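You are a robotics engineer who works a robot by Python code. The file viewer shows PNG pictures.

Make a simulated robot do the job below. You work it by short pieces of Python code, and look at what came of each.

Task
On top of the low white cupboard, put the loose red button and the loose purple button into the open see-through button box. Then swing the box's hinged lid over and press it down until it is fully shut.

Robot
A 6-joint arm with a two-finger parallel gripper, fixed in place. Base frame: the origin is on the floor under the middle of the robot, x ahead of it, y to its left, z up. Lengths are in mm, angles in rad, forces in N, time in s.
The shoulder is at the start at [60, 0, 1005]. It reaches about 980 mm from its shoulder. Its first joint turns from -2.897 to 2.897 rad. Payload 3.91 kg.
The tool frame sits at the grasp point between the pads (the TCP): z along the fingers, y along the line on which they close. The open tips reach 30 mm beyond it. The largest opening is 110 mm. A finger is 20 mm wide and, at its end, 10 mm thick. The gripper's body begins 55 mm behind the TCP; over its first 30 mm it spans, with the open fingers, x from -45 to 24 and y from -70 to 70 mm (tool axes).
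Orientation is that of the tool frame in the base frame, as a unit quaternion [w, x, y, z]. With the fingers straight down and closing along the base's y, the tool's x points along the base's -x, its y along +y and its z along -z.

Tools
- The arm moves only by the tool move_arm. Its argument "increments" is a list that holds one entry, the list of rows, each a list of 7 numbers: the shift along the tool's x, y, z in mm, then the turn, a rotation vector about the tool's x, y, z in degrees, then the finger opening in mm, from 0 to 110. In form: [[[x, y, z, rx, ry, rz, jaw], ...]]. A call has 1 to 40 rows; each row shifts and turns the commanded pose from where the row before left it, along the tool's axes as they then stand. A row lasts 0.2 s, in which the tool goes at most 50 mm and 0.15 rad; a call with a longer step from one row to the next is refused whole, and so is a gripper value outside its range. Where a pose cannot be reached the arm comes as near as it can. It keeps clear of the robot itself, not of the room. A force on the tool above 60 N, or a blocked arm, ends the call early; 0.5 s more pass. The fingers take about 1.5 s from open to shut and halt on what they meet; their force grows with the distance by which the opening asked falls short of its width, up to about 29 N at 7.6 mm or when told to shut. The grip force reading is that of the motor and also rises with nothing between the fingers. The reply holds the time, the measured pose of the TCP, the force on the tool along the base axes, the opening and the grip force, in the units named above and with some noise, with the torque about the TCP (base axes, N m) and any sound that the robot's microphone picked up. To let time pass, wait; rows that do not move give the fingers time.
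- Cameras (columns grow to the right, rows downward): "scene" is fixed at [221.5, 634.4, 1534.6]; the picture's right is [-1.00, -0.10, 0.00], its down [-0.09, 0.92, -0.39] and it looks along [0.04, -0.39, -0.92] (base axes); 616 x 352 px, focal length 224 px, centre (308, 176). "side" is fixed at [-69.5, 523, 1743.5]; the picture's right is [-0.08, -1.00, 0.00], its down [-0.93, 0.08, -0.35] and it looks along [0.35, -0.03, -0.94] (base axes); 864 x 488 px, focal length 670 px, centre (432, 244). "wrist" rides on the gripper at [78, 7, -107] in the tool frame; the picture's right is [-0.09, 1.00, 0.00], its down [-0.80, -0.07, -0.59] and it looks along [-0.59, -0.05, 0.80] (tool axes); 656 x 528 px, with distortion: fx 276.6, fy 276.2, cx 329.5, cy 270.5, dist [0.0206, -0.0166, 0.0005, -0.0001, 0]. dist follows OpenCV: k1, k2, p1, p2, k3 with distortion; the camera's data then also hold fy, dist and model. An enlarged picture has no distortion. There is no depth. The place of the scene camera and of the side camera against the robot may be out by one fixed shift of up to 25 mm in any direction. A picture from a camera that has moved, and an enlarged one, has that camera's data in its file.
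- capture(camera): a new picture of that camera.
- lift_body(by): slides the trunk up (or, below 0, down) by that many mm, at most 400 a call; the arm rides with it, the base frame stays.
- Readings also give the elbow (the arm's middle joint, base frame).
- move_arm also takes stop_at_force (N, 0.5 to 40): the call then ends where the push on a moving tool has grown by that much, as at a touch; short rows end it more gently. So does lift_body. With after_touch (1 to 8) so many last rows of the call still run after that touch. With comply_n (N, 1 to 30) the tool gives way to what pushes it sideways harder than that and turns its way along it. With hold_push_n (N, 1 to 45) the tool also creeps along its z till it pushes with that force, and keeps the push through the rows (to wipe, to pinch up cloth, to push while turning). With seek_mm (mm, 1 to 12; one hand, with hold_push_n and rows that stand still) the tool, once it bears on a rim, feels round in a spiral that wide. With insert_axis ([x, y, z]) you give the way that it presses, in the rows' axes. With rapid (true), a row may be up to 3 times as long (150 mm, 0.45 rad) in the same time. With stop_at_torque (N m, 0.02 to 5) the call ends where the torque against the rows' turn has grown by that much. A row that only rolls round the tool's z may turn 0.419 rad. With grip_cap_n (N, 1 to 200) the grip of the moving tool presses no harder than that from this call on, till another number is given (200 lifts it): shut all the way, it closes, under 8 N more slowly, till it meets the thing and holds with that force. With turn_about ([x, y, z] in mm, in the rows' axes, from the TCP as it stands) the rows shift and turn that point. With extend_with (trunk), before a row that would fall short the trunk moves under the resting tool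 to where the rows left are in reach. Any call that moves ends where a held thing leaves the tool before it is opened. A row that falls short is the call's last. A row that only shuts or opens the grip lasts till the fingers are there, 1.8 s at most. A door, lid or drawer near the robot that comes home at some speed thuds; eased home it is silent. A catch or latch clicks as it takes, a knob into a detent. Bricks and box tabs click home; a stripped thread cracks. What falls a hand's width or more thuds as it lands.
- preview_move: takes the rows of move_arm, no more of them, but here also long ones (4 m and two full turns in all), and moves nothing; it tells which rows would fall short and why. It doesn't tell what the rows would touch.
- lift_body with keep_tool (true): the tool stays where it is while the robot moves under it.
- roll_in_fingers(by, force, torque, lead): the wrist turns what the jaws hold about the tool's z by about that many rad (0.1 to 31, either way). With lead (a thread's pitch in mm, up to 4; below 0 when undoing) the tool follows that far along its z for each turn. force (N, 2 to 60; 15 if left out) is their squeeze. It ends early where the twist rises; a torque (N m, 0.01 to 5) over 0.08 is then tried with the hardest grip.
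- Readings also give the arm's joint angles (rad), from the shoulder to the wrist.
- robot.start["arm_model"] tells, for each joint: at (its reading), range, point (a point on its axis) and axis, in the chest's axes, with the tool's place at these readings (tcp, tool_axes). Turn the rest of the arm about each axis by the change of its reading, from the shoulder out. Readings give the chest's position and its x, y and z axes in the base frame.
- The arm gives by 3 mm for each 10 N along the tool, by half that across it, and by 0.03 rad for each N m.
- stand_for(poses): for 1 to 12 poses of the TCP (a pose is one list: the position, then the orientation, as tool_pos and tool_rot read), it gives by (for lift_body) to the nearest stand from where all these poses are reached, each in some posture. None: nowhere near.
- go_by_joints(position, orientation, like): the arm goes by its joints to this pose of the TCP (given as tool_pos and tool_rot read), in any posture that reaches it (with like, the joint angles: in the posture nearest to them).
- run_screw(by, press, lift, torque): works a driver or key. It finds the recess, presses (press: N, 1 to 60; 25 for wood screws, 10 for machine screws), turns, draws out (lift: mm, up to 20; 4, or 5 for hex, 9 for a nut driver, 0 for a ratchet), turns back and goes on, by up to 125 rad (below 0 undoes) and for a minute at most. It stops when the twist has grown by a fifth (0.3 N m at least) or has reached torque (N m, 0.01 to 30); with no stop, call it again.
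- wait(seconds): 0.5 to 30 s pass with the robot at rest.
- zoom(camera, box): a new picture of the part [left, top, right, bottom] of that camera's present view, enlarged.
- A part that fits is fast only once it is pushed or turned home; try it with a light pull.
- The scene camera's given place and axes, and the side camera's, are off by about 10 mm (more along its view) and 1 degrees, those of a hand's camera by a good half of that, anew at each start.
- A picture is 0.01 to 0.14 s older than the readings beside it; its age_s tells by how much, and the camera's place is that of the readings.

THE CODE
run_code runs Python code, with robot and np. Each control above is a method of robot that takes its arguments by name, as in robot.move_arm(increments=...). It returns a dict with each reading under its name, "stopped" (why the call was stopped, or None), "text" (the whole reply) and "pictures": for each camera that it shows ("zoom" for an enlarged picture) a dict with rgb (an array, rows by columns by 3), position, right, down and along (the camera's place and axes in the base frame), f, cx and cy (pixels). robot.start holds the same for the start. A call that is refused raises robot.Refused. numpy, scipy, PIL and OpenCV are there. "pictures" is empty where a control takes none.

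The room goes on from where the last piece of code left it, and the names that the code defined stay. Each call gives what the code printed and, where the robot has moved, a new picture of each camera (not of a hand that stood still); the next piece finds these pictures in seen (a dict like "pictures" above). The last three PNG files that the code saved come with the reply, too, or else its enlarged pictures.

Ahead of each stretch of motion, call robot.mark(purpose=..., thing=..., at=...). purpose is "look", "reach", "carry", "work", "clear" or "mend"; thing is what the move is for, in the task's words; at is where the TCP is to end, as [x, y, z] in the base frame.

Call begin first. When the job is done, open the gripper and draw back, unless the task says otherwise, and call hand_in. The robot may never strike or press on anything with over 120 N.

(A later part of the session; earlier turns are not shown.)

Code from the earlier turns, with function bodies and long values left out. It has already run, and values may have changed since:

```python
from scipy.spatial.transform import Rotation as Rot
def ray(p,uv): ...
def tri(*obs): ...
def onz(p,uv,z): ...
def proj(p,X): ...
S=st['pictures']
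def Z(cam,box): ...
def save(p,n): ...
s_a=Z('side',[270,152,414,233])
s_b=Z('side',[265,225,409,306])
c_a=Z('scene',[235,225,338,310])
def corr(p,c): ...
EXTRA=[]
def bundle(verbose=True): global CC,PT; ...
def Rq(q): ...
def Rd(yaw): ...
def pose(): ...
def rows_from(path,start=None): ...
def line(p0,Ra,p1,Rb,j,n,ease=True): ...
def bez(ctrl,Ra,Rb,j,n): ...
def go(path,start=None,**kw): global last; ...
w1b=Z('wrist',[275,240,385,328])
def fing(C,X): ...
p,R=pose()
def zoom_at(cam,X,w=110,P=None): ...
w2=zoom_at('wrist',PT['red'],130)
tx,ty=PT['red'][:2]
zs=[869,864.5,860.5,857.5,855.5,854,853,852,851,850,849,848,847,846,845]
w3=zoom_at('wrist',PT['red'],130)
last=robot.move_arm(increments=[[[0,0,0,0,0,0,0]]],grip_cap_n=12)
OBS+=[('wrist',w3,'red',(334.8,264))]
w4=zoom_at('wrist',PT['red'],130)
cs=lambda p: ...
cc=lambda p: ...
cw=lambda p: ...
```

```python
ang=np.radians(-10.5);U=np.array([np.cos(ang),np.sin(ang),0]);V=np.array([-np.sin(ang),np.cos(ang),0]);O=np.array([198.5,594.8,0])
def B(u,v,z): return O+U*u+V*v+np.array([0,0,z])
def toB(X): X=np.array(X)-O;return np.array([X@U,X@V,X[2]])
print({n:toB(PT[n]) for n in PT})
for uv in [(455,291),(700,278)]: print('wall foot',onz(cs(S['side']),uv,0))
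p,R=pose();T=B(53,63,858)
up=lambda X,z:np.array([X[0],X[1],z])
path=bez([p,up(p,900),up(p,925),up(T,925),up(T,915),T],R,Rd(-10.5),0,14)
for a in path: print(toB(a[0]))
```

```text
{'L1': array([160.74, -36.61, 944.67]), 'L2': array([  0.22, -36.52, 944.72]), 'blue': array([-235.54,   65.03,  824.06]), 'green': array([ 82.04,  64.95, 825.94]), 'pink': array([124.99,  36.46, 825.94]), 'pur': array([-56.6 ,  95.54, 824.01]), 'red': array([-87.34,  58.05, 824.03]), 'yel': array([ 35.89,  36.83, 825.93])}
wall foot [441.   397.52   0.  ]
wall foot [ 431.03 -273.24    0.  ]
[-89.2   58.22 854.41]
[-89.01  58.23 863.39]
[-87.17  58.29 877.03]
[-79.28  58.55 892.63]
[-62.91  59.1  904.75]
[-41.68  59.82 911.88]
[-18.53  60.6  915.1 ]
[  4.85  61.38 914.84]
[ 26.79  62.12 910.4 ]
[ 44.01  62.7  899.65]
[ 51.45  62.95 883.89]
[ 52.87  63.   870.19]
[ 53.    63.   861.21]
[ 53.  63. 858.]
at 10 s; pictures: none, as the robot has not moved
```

```python
path=bez([p,up(p,892),up(p,912),up(T,912),up(T,902),T],R,Rd(-10.5),0,13)
robot.mark(purpose='carry',thing='loose red button',at=list(map(float,T)))
go(path);print(toB(last['tool_pos']))
w5=Z('wrist',[225,160,435,330]);save(w5,'w5')
```

```text
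time: 13.0
tool_pos: [261.0, 646.9, 856.1]
tool_rot: [0.003, 0.088, 0.996, -0.001]
wrist_force: [0.5, 0.0, 0.4]
torque: [-0.02, 0.0, 0.01]
opening: 20.5
grasp_force: 10.6
joint angles: [-1.271, 0.915, 0.0, 1.194, -0.005, 1.033, 1.45]
elbow: [160.8, 324.6, 1219.8]
joints allow a turn about the tool's z of: [1.571, -4.363]
trunk travel left (down, up): [-430.0, 180.0]
chest position: [-0.0, -0.3, 1004.6]
chest axes: [[1.0, 0.0, -0.0001], [0.0, 1.0, -0.0002], [0.0001, 0.0002, 1.0]]
[ 51.96  62.62 856.1 ]
at 13 s; pictures: scene, wrist, side, w5.png
```

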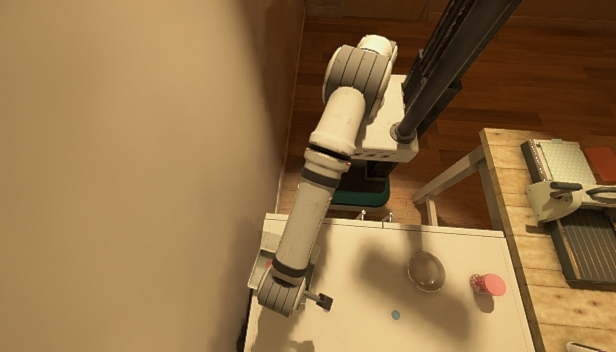

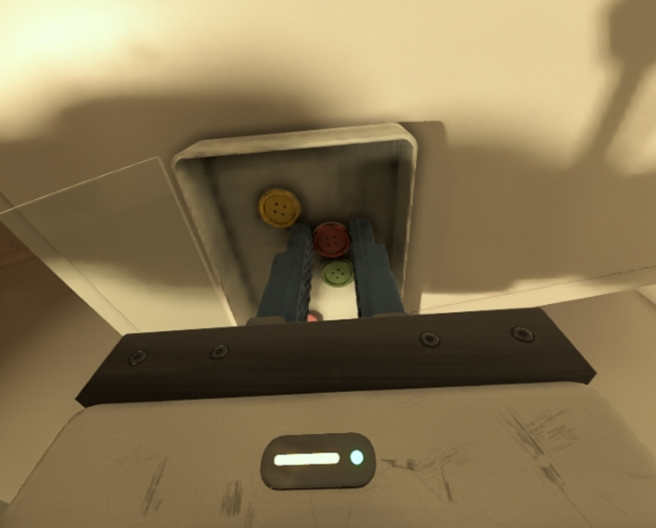

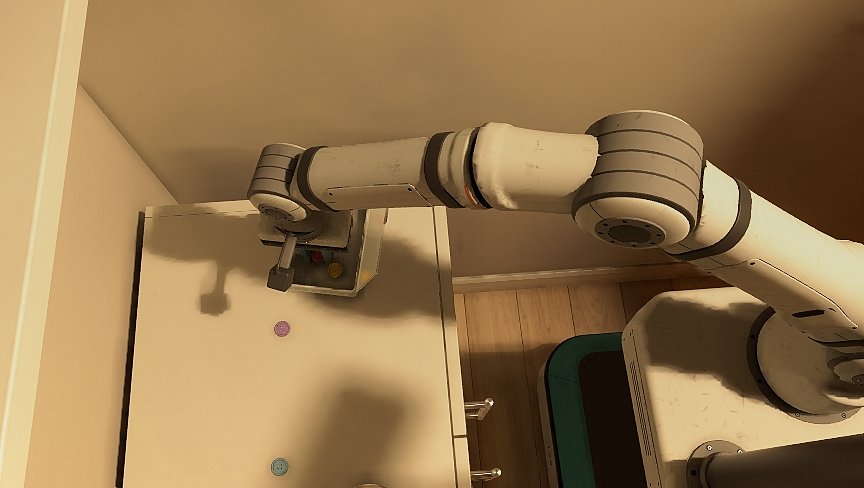

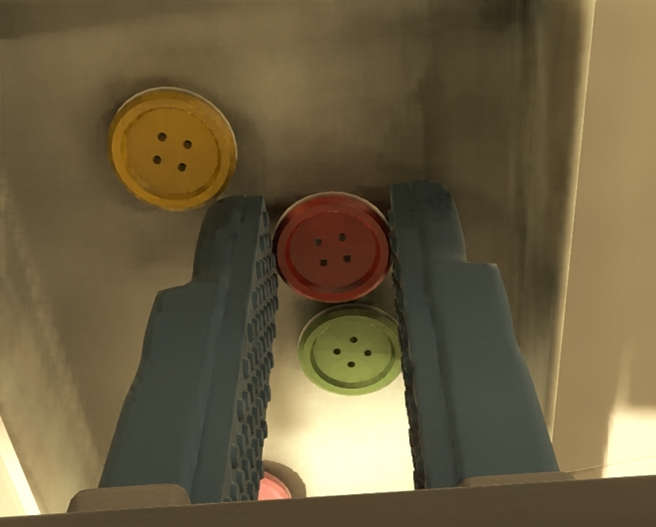

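```python
w5b=Z('wrist',[0,90,260,299]);w5c=Z('wrist',[300,95,450,215])
OBS+=[('wrist',w5,'yel',(172,152.2)),('wrist',w5,'green',(352.3,352))]
robot.mark(purpose='clear',thing='loose red button',at=last['tool_pos'])
last=robot.move_arm(increments=[[[0,0,0,0,0,0,27]]]);print(last['opening'],last['wrist_force'])
p,R=pose();T=up(PT['pur'],864)
robot.mark(purpose='reach',thing='loose purple button',at=list(map(float,T)))
path=bez([p,up(p,900),up(p,912),up(T,912),up(T,900),T],R,Rd(-10.5),27,12)
path=[(a,b,27 if i<5 else 36) for i,(a,b,c) in enumerate(path)]
go(path)
w6=zoom_at('wrist',PT['pur'],130);print(proj(cw(w6),PT['pur']))
save(w5b,'w5b');save(w5c,'w5c');save(w6,'w6')
```

```text
26.8 [0.0, 0.2, 0.4]
time: 16.3
tool_pos: [160.9, 697.3, 864.2]
tool_rot: [0.001, 0.089, 0.996, 0.0]
wrist_force: [0.3, 0.6, 0.0]
torque: [0.04, -0.03, 0.01]
opening: 35.7
grasp_force: 0.0
joint angles: [-1.428, 0.986, 0.0, 1.026, -0.002, 1.129, 1.609]
elbow: [113.8, 347.4, 1194.3]
joints allow a turn about the tool's z of: [1.396, -4.538]
trunk travel left (down, up): [-430.0, 180.0]
chest position: [-0.1, -0.3, 1004.6]
chest axes: [[1.0, 0.0, 0.0], [0.0, 1.0, -0.0003], [0.0, 0.0003, 1.0]]
[330.35 266.31]
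at 16 s; pictures: scene, wrist, side, w5b.png, w5c.png, w6.png
```

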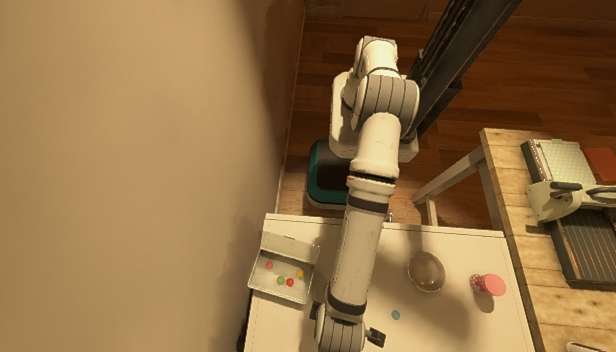

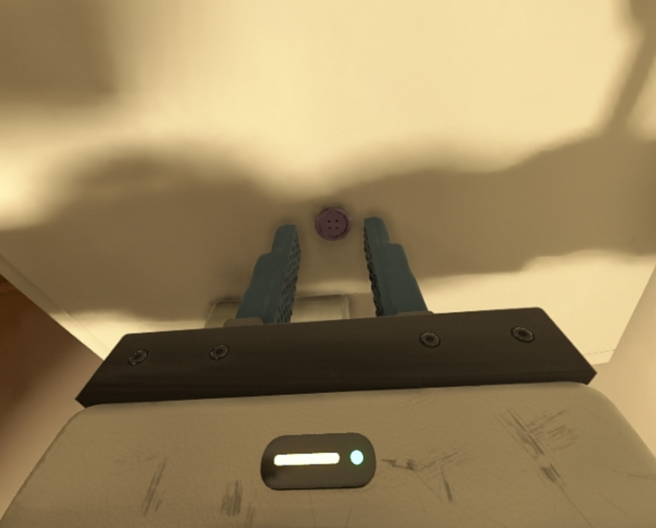

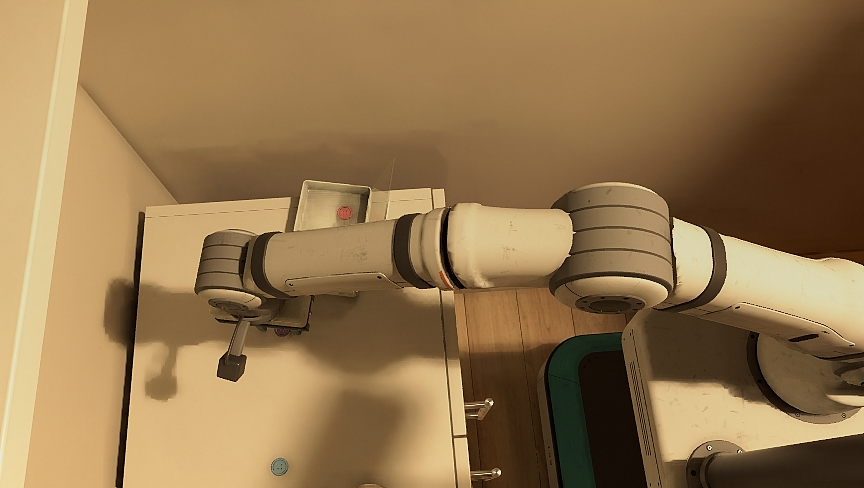

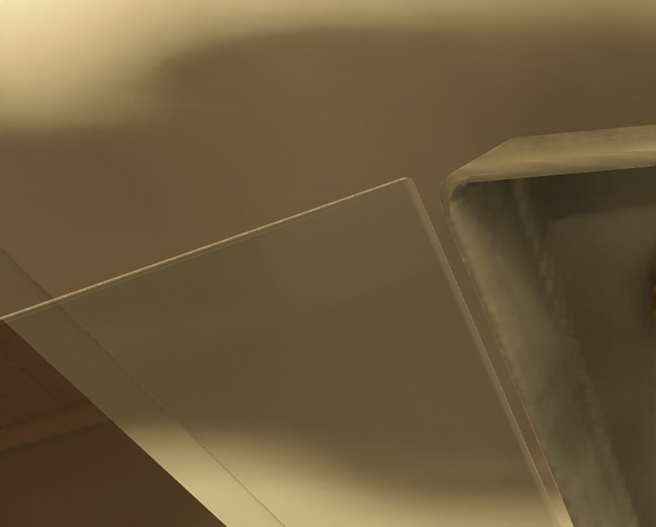

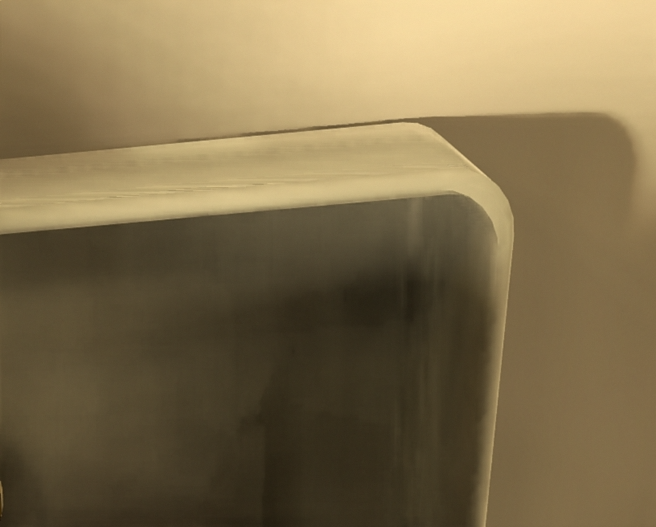

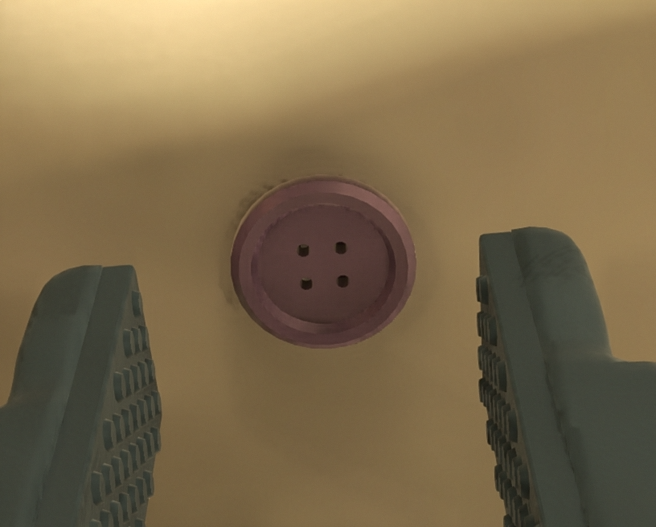

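```python
X=onz(cw(w6),(323.5,265.8),824);print(X)
OBS+=[('wrist',w6,'pur',(323.5,265.8))]
robot.mark(purpose='reach',thing='loose purple button',at=[float(X[0]),float(X[1]),851])
go([(up(X,z),Rd(-10.5),36) for z in [860,856.5,854,852.5,851.5,850.5,849.5,848.5,847.5,846.5,845.5]],stop_at_force=3)
assert last['tool_pos'][2]<852.5
last=robot.move_arm(increments=[[[0,0,0,0,0,0,0]]],grip_cap_n=12);print(last['text'])
w7=zoom_at('wrist',PT['pur'],130);save(w7,'w7')
c2=Z('scene',[235,225,338,310]);save(c2,'c2')
```

```text
[159.99 698.31 824.  ]
time: 18.9
tool_pos: [159.5, 698.6, 850.7]
tool_rot: [0.0, 0.089, 0.996, 0.0]
wrist_force: [0.1, -0.2, 0.6]
torque: [0.05, 0.03, -0.03]
opening: 35.7
grasp_force: 0.2
joint angles: [-1.429, 1.007, 0.0, 1.026, -0.002, 1.108, 1.609]
elbow: [111.2, 354.6, 1186.3]
joints allow a turn about the tool's z of: [1.396, -4.538]
trunk travel left (down, up): [-430.0, 180.0]
chest position: [-0.1, -0.4, 1004.6]
chest axes: [[1.0, 0.0, 0.0], [0.0, 1.0, -0.0001], [0.0, 0.0001, 1.0]]
stopped in row 10: the force on the tool changed by as much as was asked; the commanded pose now lies on the row's line, as far along as the tool got
time: 20.2
tool_pos: [159.6, 698.2, 850.8]
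tool_rot: [-0.002, 0.093, 0.996, -0.001]
wrist_force: [0.2, -1.1, 1.5]
mean force: [-0.25, 0.08, 0.64]
torque: [0.02, -0.07, 0.02]
opening: 21.0
grasp_force: 9.9
joint angles: [-1.428, 1.007, 0.0, 1.028, 0.005, 1.108, 1.611]
elbow: [111.2, 354.6, 1186.3]
joints allow a turn about the tool's z of: [1.396, -4.538]
trunk travel left (down, up): [-430.0, 180.0]
chest position: [-0.1, -0.4, 1004.6]
chest axes: [[1.0, 0.0, 0.0], [0.0, 1.0, -0.0001], [0.0, 0.0001, 1.0]]
at 20 s; pictures: scene, wrist, side, w7.png, c2.png
```

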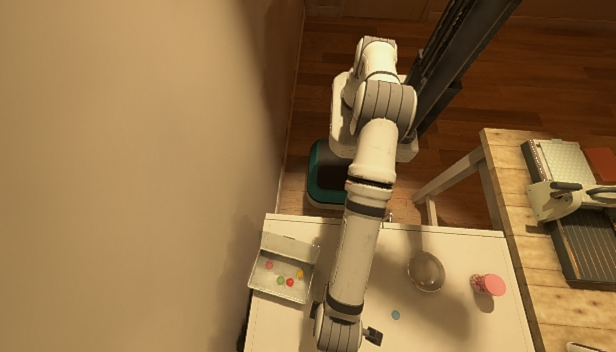

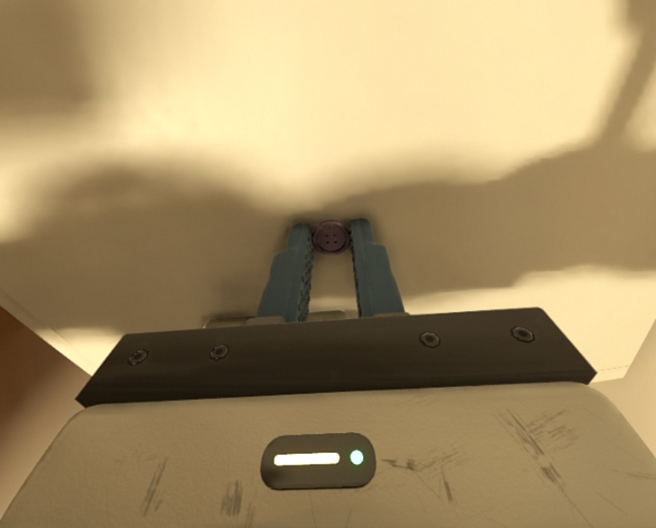

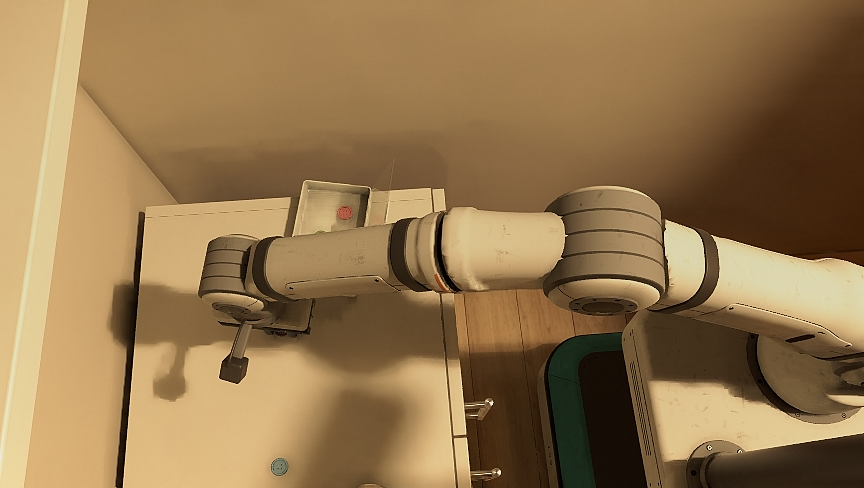

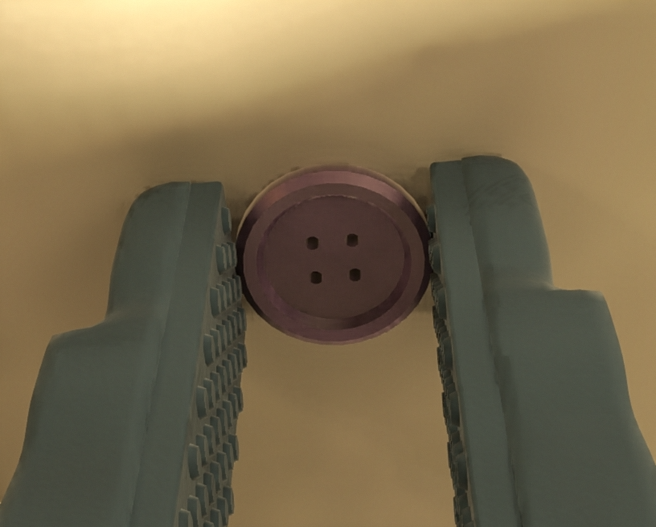

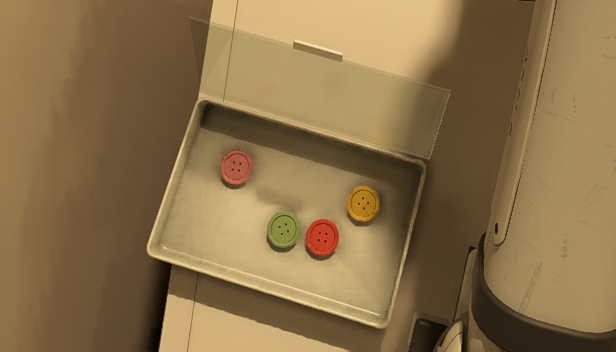

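```python
p,R=pose();T=B(24,66,859.5)
robot.mark(purpose='carry',thing='loose purple button',at=list(map(float,T)))
path=bez([p,up(p,892),up(p,912),up(T,912),up(T,902),T],R,Rd(-10.5),0,12)
go(path);print(toB(last['tool_pos']))
w8=Z('wrist',[225,160,435,330]);save(w8,'w8')
```

```text
time: 23.1
tool_pos: [234.4, 657.5, 858.8]
tool_rot: [0.002, 0.093, 0.996, 0.0]
wrist_force: [-0.3, -0.2, 0.7]
torque: [0.0, -0.01, -0.01]
opening: 21.0
grasp_force: 9.7
joint angles: [-1.312, 0.916, 0.0, 1.182, -0.003, 1.04, 1.499]
elbow: [145.6, 327.6, 1219.9]
joints allow a turn about the tool's z of: [1.396, -4.363]
trunk travel left (down, up): [-430.0, 180.0]
chest position: [-0.1, -0.4, 1004.6]
chest axes: [[1.0, 0.0, 0.0], [0.0, 1.0, -0.0001], [0.0, 0.0001, 1.0]]
[ 23.87  68.19 858.8 ]
at 23 s; pictures: scene, wrist, side, w8.png
```

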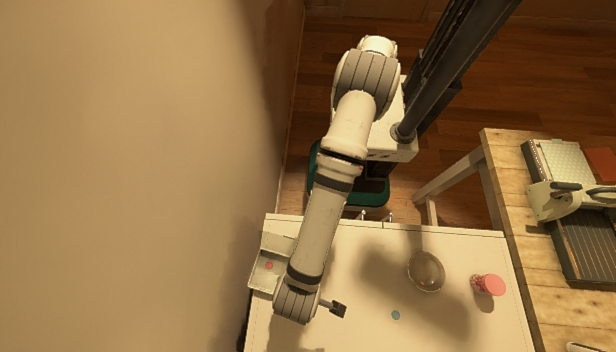

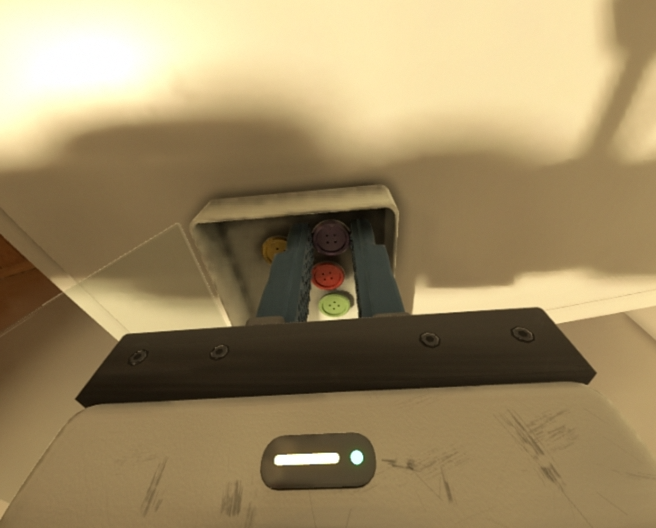

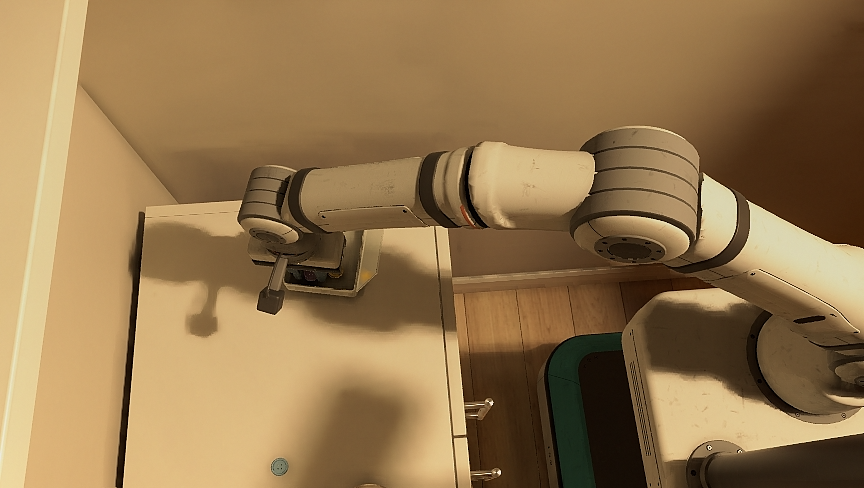

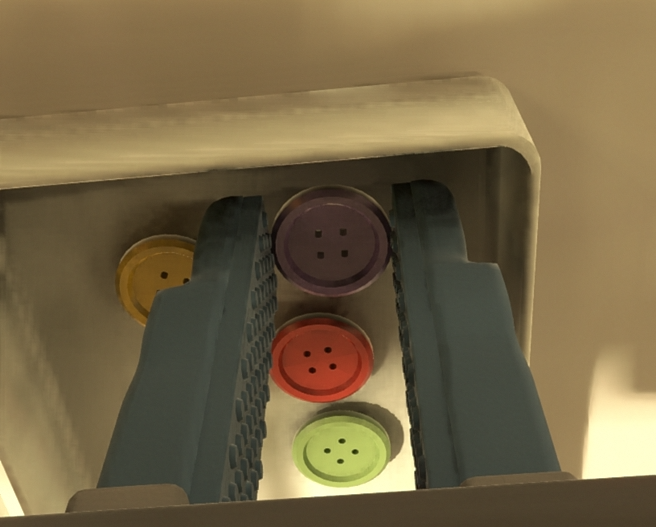

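```python
bundle(False)
print({n:toB(PT[n]) for n in PT})
def onu(p,uv,u):
    o,d=ray(p,uv);return toB(o+d*(u-(o-O)@U)/(d@U))
for uv in [(405,178),(413,181),(200,250),(2,319),(470,182),(656,166)]: print(uv,onu(cw(w5b),uv,0.3))
print(onu(cs(s_b),(549,404),0.3),onu(cs(s_b),(674,288),0.3),onu(cc(c_a),(431,156),.3))
H=np.array([-2.0,849.5])
def Rt(phi): return Rot.from_rotvec(U*np.radians(phi))*Rd(-10.5)
print(Rt(25).apply([0,0,1]))
def lidpose(th,r,phi,gap=0,u=80):
    t=np.radians(th);d=np.array([np.cos(t),np.sin(t)]);n=np.array([-np.sin(t),np.cos(t)])
    c=H+r*d+(8+gap)*n;R=Rt(phi)
    return B(u,c[0],c[1])-R.apply([0,4,24]),R
p,R=pose();T,RT=lidpose(110,93,22,gap=12)
print(toB(T))
path=bez([p,up(p,930),B(30,66,1000),B(65,-10,1040),B(80,-95,1040),T],R,R,26,18)
def ss(t): t=min(max(t,0),1);return t*t*(3-2*t)
rv=(R.inv()*RT).as_rotvec()
path=[(a,R*Rot.from_rotvec(rv*ss((i-4)/12)),26 if i<4 else 0) for i,(a,b,c) in enumerate(path)]
for a,b,c in path: print(toB(a),toB(a+b.apply([0,0,30])),toB(a+b.apply([0,-70,-55])),toB(a+b.apply([0,70,-55])))
print(robot.preview_move(increments=[rows_from(path)])['text'])
```

```text
{'L1': array([158.84, -36.99, 944.32]), 'L2': array([ -0.53, -36.45, 944.37]), 'blue': array([-234.92,   65.24,  823.99]), 'green': array([ 80.75,  64.14, 825.91]), 'pink': array([123.45,  35.77, 825.94]), 'pur': array([-56.79,  95.09, 823.98]), 'red': array([-87.44,  57.95, 823.99]), 'yel': array([ 34.99,  36.43, 825.96])}
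(405, 178) [  0.3   -4.51 844.05]
(413, 181) [  0.3   -1.73 846.81]
(200, 250) [  0.3  -16.34 874.98]
(2, 319) [  0.3  -23.96 894.27]
(470, 182) [  0.3    9.82 851.22]
(656, 166) [  0.3   39.73 852.18]
[  0.3   -1.22 844.68] [  0.3  -36.2  941.88] [  0.3   -0.5  920.56]
[ 0.08  0.42 -0.91]
[ 80.  -65.3 950.8]
[ 23.88  68.19 861.53] [ 24.    68.2  831.53] [ 23.45  -1.83 916.5 ] [ 23.86 138.17 916.55]
[ 23.93  68.16 869.28] [ 24.05  68.17 839.28] [ 23.51  -1.86 924.26] [ 23.92 138.14 924.31]
[ 24.18  67.93 881.44] [ 24.3   67.94 851.44] [ 23.75  -2.09 936.41] [ 24.16 137.91 936.46]
[ 24.86  67.08 897.34] [ 24.98  67.09 867.34] [ 24.43  -2.94 952.31] [ 24.85 137.06 952.36]
[ 26.34  64.84 916.22] [ 26.46  64.85 886.22] [ 25.91  -5.18 971.19] [ 26.32 134.82 971.24]
[ 29.01  60.08 937.1 ] [ 29.13  60.32 907.1 ] [ 28.6  -10.35 991.54] [ 29.   129.64 992.65]
[ 33.21  51.63 958.56] [ 33.33  52.49 928.58] [  32.82  -19.93 1011.53] [  33.2   120.01 1015.56]
[ 38.99  38.73 978.82] [ 39.09  40.54 948.87] [  38.63  -34.46 1029.5 ] [  38.97  105.29 1037.94]
[ 46.02  21.53 996.02] [ 46.12  24.52 966.17] [  45.71  -53.6  1043.77] [  46.     85.7  1057.72]
[  53.76    1.03 1008.69] [ 53.84   5.35 979.  ] [  53.5   -76.17 1053.02] [  53.73   62.37 1073.21]
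[  61.62  -21.31 1015.61] [ 61.68 -15.58 986.16] [  61.41 -100.53 1056.22] [  61.59   36.9  1082.96]
[  69.01  -43.46 1015.16] [ 69.06 -36.34 986.02] [  68.85 -124.52 1051.97] [  68.98   11.48 1085.21]
[  74.97  -61.36 1005.28] [ 75.   -52.94 976.49] [  74.86 -143.99 1038.42] [  74.95   -9.62 1077.72]
[ 78.28 -69.58 988.67] [ 78.3  -60.03 960.23] [  78.22 -153.45 1018.52] [  78.27  -20.73 1063.09]
[ 79.53 -70.21 972.85] [ 79.54 -59.77 944.73] [  79.5  -154.98 1000.05] [  79.53  -23.74 1048.78]
[ 79.91 -68.19 960.88] [ 79.92 -57.16 932.98] [  79.91 -153.51  986.3 ] [  79.91  -23.31 1037.76]
[ 79.99 -66.13 953.4 ] [ 79.99 -54.9  925.58] [  79.99 -151.64  978.17] [  79.99  -21.84 1030.62]
[ 80.  -65.3 950.8] [ 80.   -54.06 922.99] [  80.   -150.81  975.58] [  80.    -21.   1028.02]
every row is in reach
at 23 s; pictures: scene, wrist, side
```

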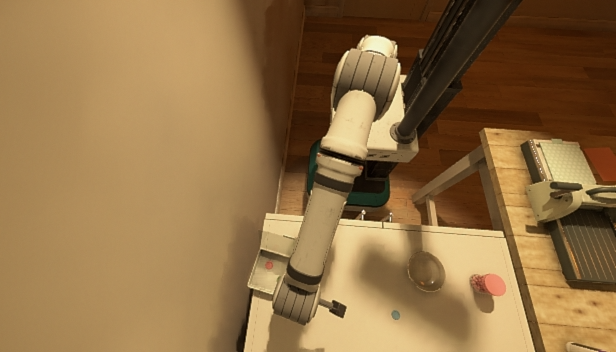

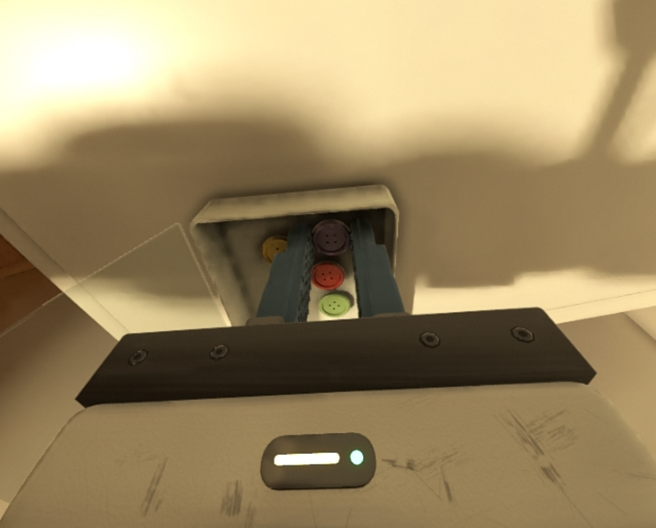

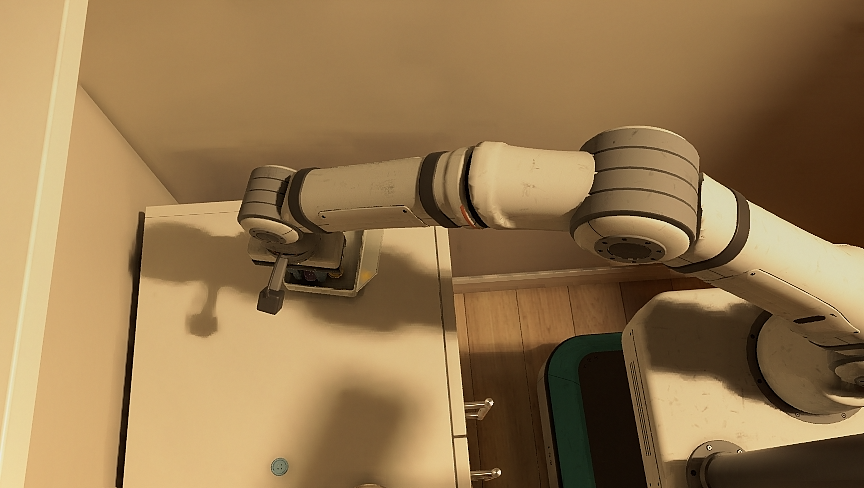

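```python
H=np.array([-1.5,847.5])
robot.mark(purpose='clear',thing='loose purple button',at=last['tool_pos'])
last=robot.move_arm(increments=[[[0,0,0,0,0,0,26]]]);print(last['opening'],last['wrist_force'],last.get('sound'))
w9=Z('wrist',[225,160,435,330]);save(w9,'w9')
assert last['opening']>24
p,R=pose();T,RT=lidpose(110,94,22,gap=17)
path=bez([p,up(p,930),B(30,66,1000),B(65,-10,1040),B(80,-102,1040),T],R,R,26,18)
rv=(R.inv()*RT).as_rotvec()
path=[(a,R*Rot.from_rotvec(rv*ss((i-4)/12)),26 if i<4 else 0) for i,(a,b,c) in enumerate(path)]
robot.mark(purpose='reach',thing="the box's hinged lid",at=list(map(float,T)))
go(path);print(toB(last['tool_pos']),toB(T))
c3=Z('scene',[235,225,338,310]);save(c3,'c3')
s3=Z('side',[255,150,425,320]);save(s3,'s3')
```

```text
26.0 [0.5, 0.5, 0.5] None
time: 27.6
tool_pos: [265.6, 511.9, 946.7]
tool_rot: [0.017, 0.088, 0.978, 0.189]
wrist_force: [0.1, 0.0, 0.0]
torque: [-0.04, -0.01, 0.05]
opening: 0.0
grasp_force: 17.0
joint angles: [-1.157, 0.374, 0.0, 1.955, 0.199, 0.447, 1.173]
elbow: [130.2, 163.9, 1364.4]
joints allow a turn about the tool's z of: [1.745, -4.189]
trunk travel left (down, up): [-430.0, 180.0]
chest position: [-0.1, -0.3, 1004.6]
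chest axes: [[1.0, 0.0, 0.0], [0.0, 1.0, -0.0002], [0.0, 0.0002, 1.0]]
[ 81.08 -69.28 946.7 ] [ 80.   -69.84 948.03]
at 28 s; pictures: scene, wrist, side, w9.png, c3.png, s3.png
```

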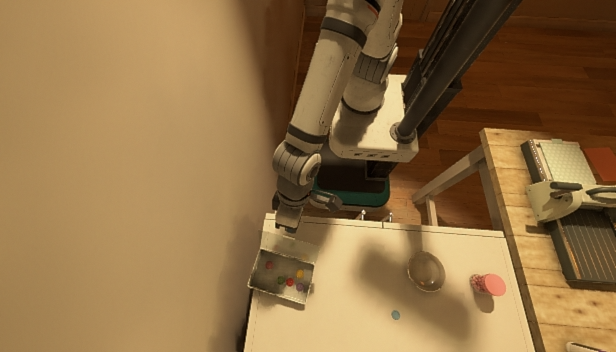

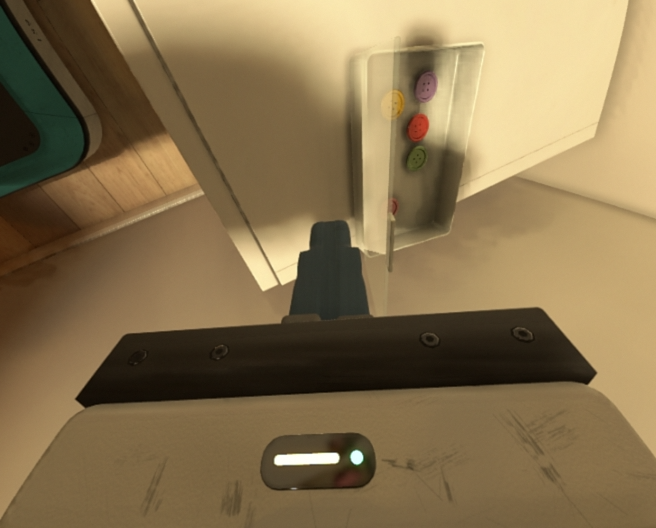

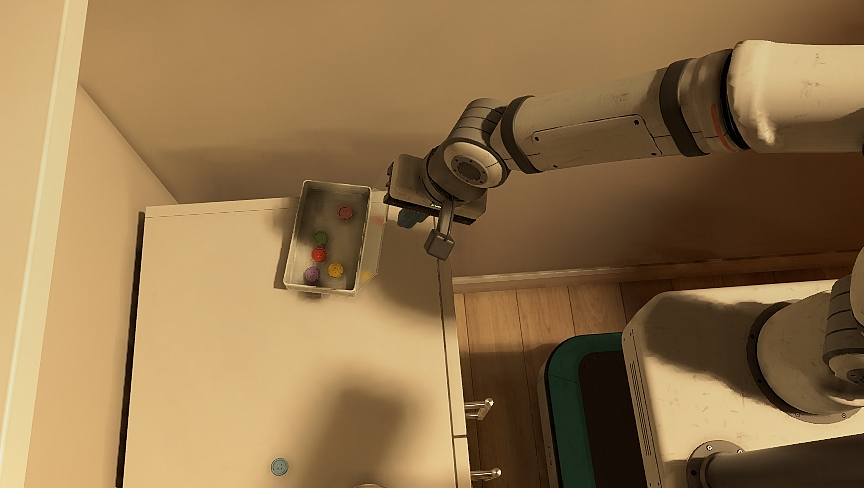

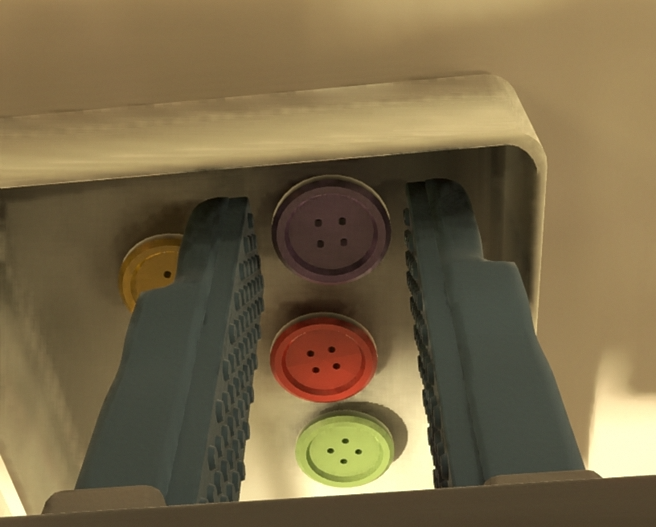

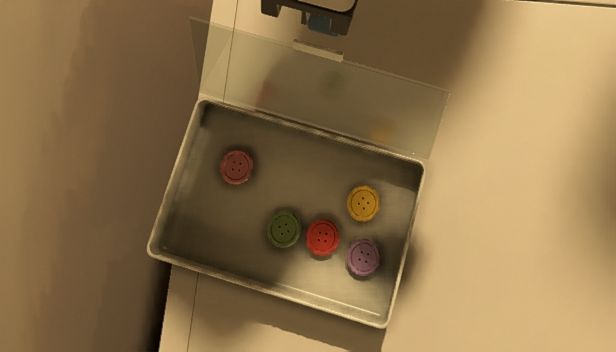

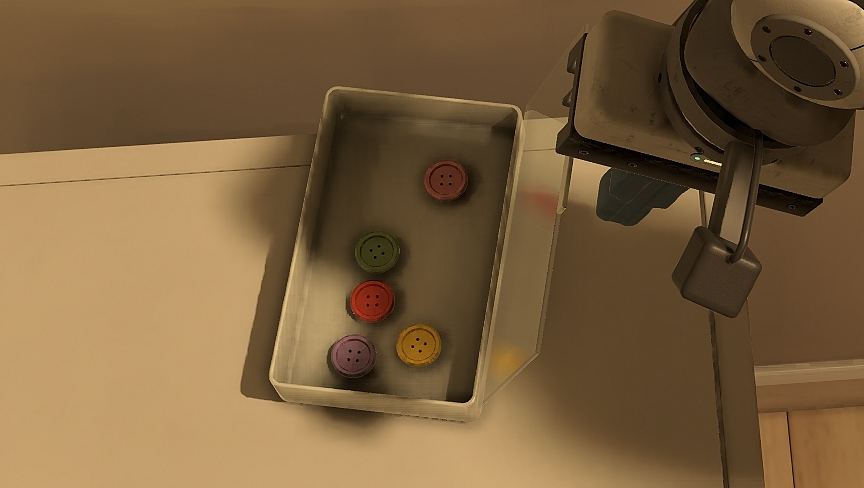

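```python
phi=lambda th: 22*ss((th-10)/95)
def lp(th,gap=0): 
    a,b=lidpose(th,94,phi(th),gap);return (a,b,0)
path=[lp(110,12),lp(110,5)]+[lp(t) for t in (109,104.5,100,95,90,85,80,75,70,65)]
robot.mark(purpose='work',thing="the box's hinged lid",at=list(map(float,path[-1][0])))
go(path,start=(T,RT));print(toB(last['tool_pos']),toB(path[-1][0]));CMD=path[-1][:2]
c3=Z('scene',[235,225,338,310]);save(c3,'c3')
s3=Z('side',[255,150,425,320]);save(s3,'s3')
```

```text
time: 30.4
tool_pos: [282.3, 600.9, 958.3]
tool_rot: [0.01, 0.09, 0.989, 0.119]
wrist_force: [-0.8, 0.0, 0.1]
torque: [0.03, -0.02, 0.01]
opening: 0.0
grasp_force: 16.9
joint angles: [-1.203, 0.595, 0.0, 1.515, 0.065, 0.799, 1.344]
elbow: [150.9, 238.2, 1314.7]
joints allow a turn about the tool's z of: [1.571, -4.363]
trunk travel left (down, up): [-430.0, 180.0]
chest position: [-0.3, -0.5, 1004.6]
chest axes: [[1.0, 0.0, 0.0002], [0.0, 1.0, 0.0], [-0.0002, 0.0, 1.0]]
[ 81.29  21.27 958.3 ] [ 80.    21.45 958.46]
at 30 s; pictures: scene, wrist, side, c3.png, s3.png
```

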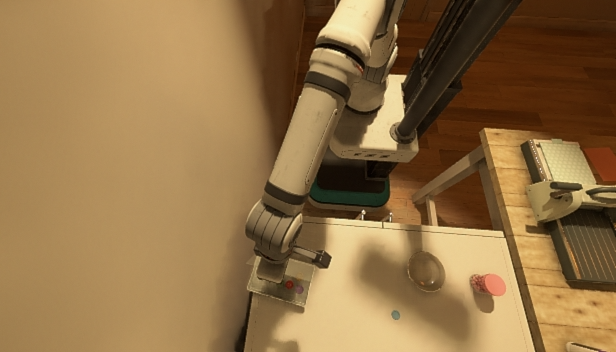

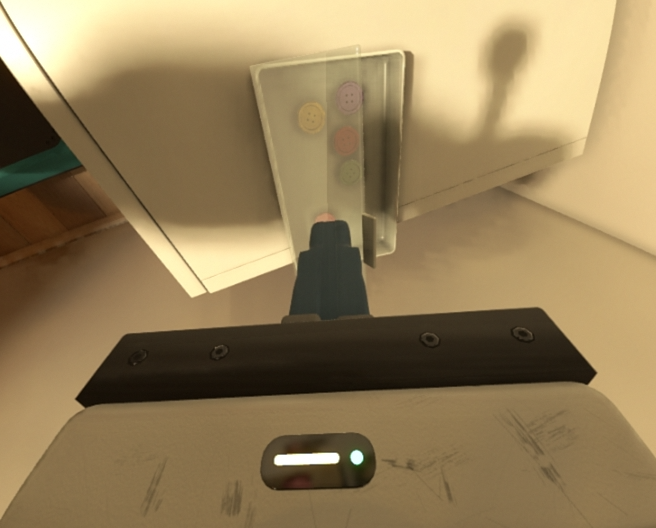

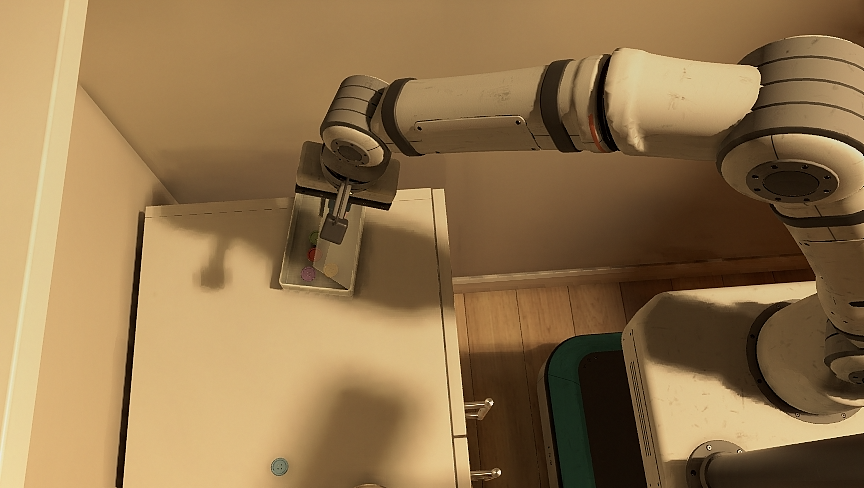

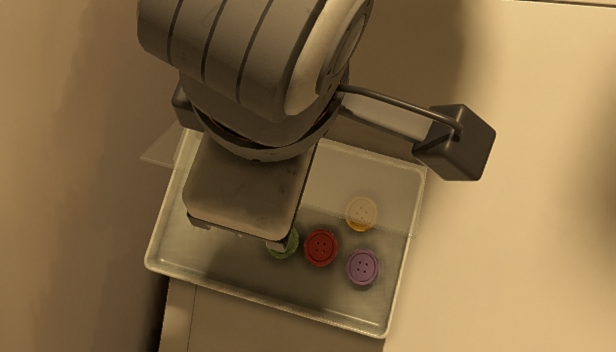

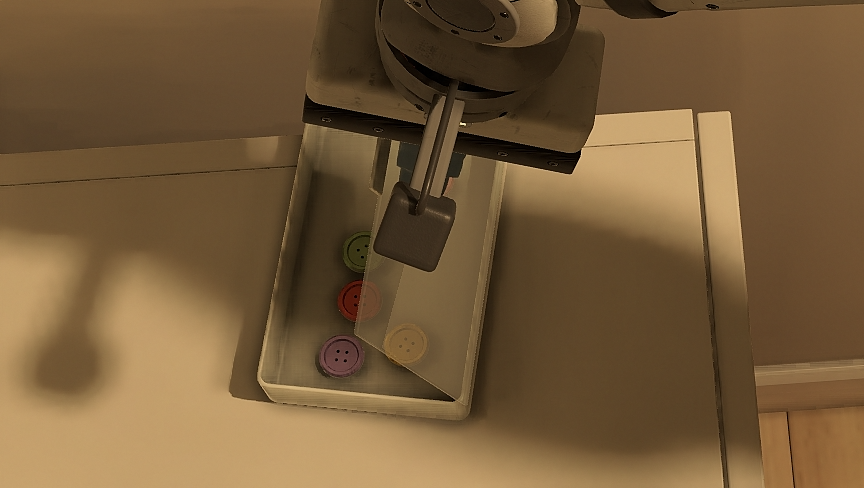

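```python
a=toB(onz(cs(s3),(353.5,356),826));b=toB(onz(cs(s3),(341.3,355),826));print(a,b,b-a)
L=onu(cs(s3),(355,334),0.3);print(L,onu(cc(c3),(417,236),0.3), toB(tri((cs(s3),(355,334)),(cw(seen['wrist']),(359,45.5)))[0]))
H=np.array([-1.5+(b-a)[1],847.5]);print(H,np.degrees(np.arctan2(L[2]-H[1],L[1]-H[0])))
path=[lp(t) for t in (65,60,54.5,49,43.5,38,32.5,27,22,17,13,10)]
for q in path: print(toB(q[0]))
robot.mark(purpose='work',thing="the box's hinged lid",at=list(map(float,path[-1][0])))
go(path,start=CMD);print(toB(last['tool_pos']),toB(path[-1][0]));CMD=path[-1][:2]
w10=Z('wrist',[190,70,450,280]);save(w10,'w10')
s3=Z('side',[255,150,425,320]);save(s3,'s3')
```

```text
[ 25.13  66.69 826.  ] [ 24.98  72.74 826.  ] [-0.15  6.04  0.  ]
[  0.3   44.07 940.45] [   0.3    40.5  1001.13] [  0.09  43.28 939.91]
[  4.54 847.5 ] 66.96150697437112
[ 80.    27.5  958.46]
[ 80.    35.77 955.57]
[ 80.    44.53 951.62]
[ 80.    52.84 946.89]
[ 80.    60.62 941.43]
[ 80.    67.78 935.28]
[ 80.    74.23 928.5 ]
[ 80.    79.89 921.16]
[ 80.    84.3  914.06]
[ 80.    87.96 906.61]
[ 80.    90.31 900.44]
[ 80.    91.73 895.7 ]
time: 33.2
tool_pos: [294.8, 669.9, 895.0]
tool_rot: [-0.001, 0.091, 0.996, 0.004]
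wrist_force: [-0.3, 0.3, 0.8]
torque: [0.04, 0.02, 0.03]
opening: 0.0
grasp_force: 17.4
joint angles: [-1.232, 0.963, 0.0, 0.983, 0.005, 1.189, 1.414]
elbow: [174.3, 326.1, 1199.9]
joints allow a turn about the tool's z of: [1.571, -4.363]
trunk travel left (down, up): [-430.0, 180.0]
chest position: [-0.1, -0.5, 1004.6]
chest axes: [[1.0, 0.0, 0.0], [0.0, 1.0, 0.0], [0.0, 0.0, 1.0]]
[ 81.    91.39 895.  ] [ 80.    91.73 895.7 ]
at 33 s; pictures: scene, wrist, side, w10.png, s3.png
```

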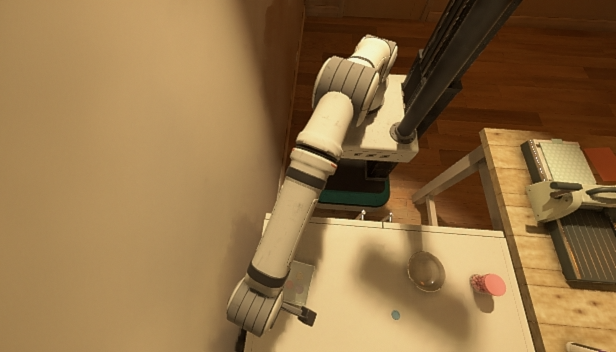

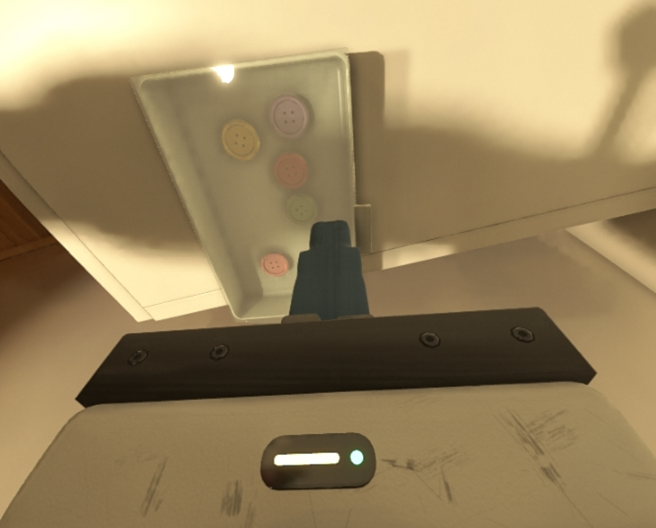

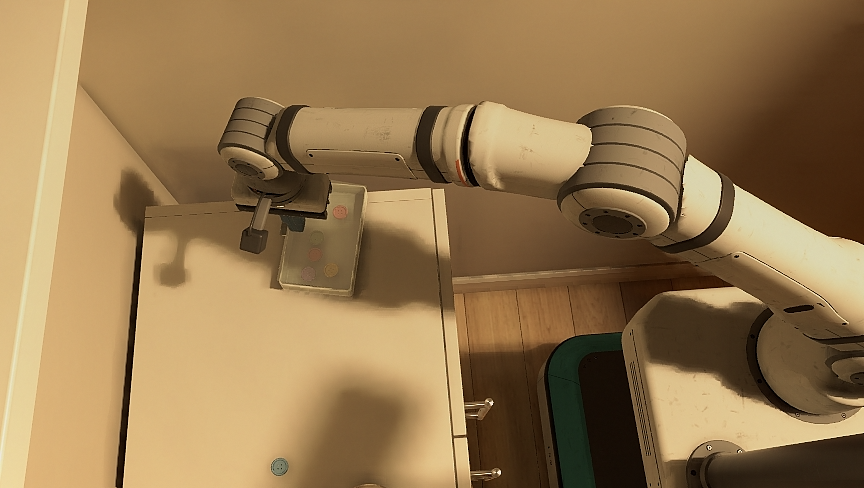

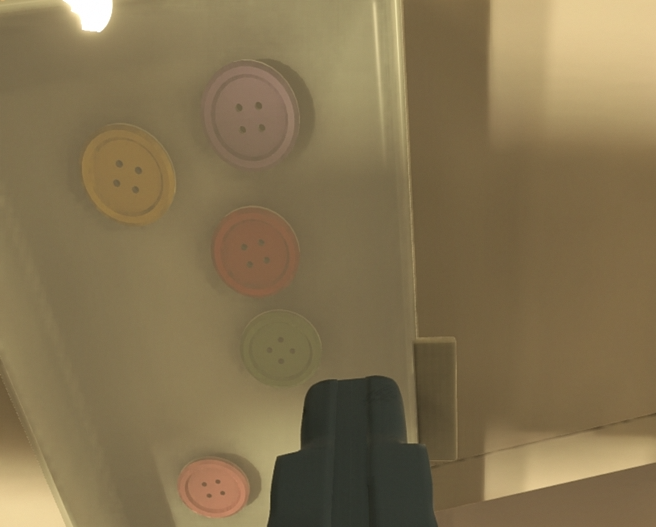

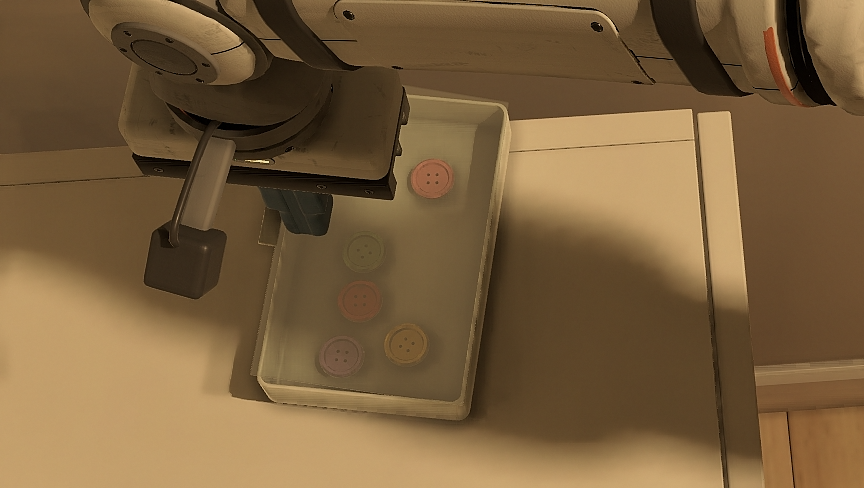

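```python
zs=[891.5,887.5,884.5,882.5,881,879.5,878,876.5,875,873.5,872,870.5,869]
path=[(B(80,min(94,92.6+.6*i),z),Rt(0),0) for i,z in enumerate(zs)]
robot.mark(purpose='work',thing="the box's hinged lid",at=list(map(float,B(80,94,878))))
go(path,start=CMD,stop_at_force=18);print(toB(last['tool_pos']))
w11=Z('wrist',[90,40,420,305]);save(w11,'w11')
s4=Z('side',[250,235,394,316]);save(s4,'s4')
```

```text
time: 36.4
tool_pos: [293.8, 673.2, 880.1]
tool_rot: [-0.001, 0.091, 0.996, 0.004]
wrist_force: [-0.7, -0.7, 4.0]
torque: [-0.03, -0.02, 0.0]
opening: 0.0
grasp_force: 17.0
joint angles: [-1.236, 0.99, 0.0, 0.976, 0.005, 1.171, 1.415]
elbow: [176.2, 335.8, 1194.3]
joints allow a turn about the tool's z of: [1.571, -4.363]
trunk travel left (down, up): [-430.0, 180.0]
chest position: [-0.2, -0.6, 1004.4]
chest axes: [[1.0, 0.0, 0.0001], [0.0, 1.0, 0.0001], [-0.0001, -0.0001, 1.0]]
stopped in row 13: the force on the tool changed by as much as was asked; the commanded pose now lies on the row's line, as far along as the tool got
[ 79.42  94.45 880.1 ]
at 36 s; pictures: scene, wrist, side, w11.png, s4.png
```

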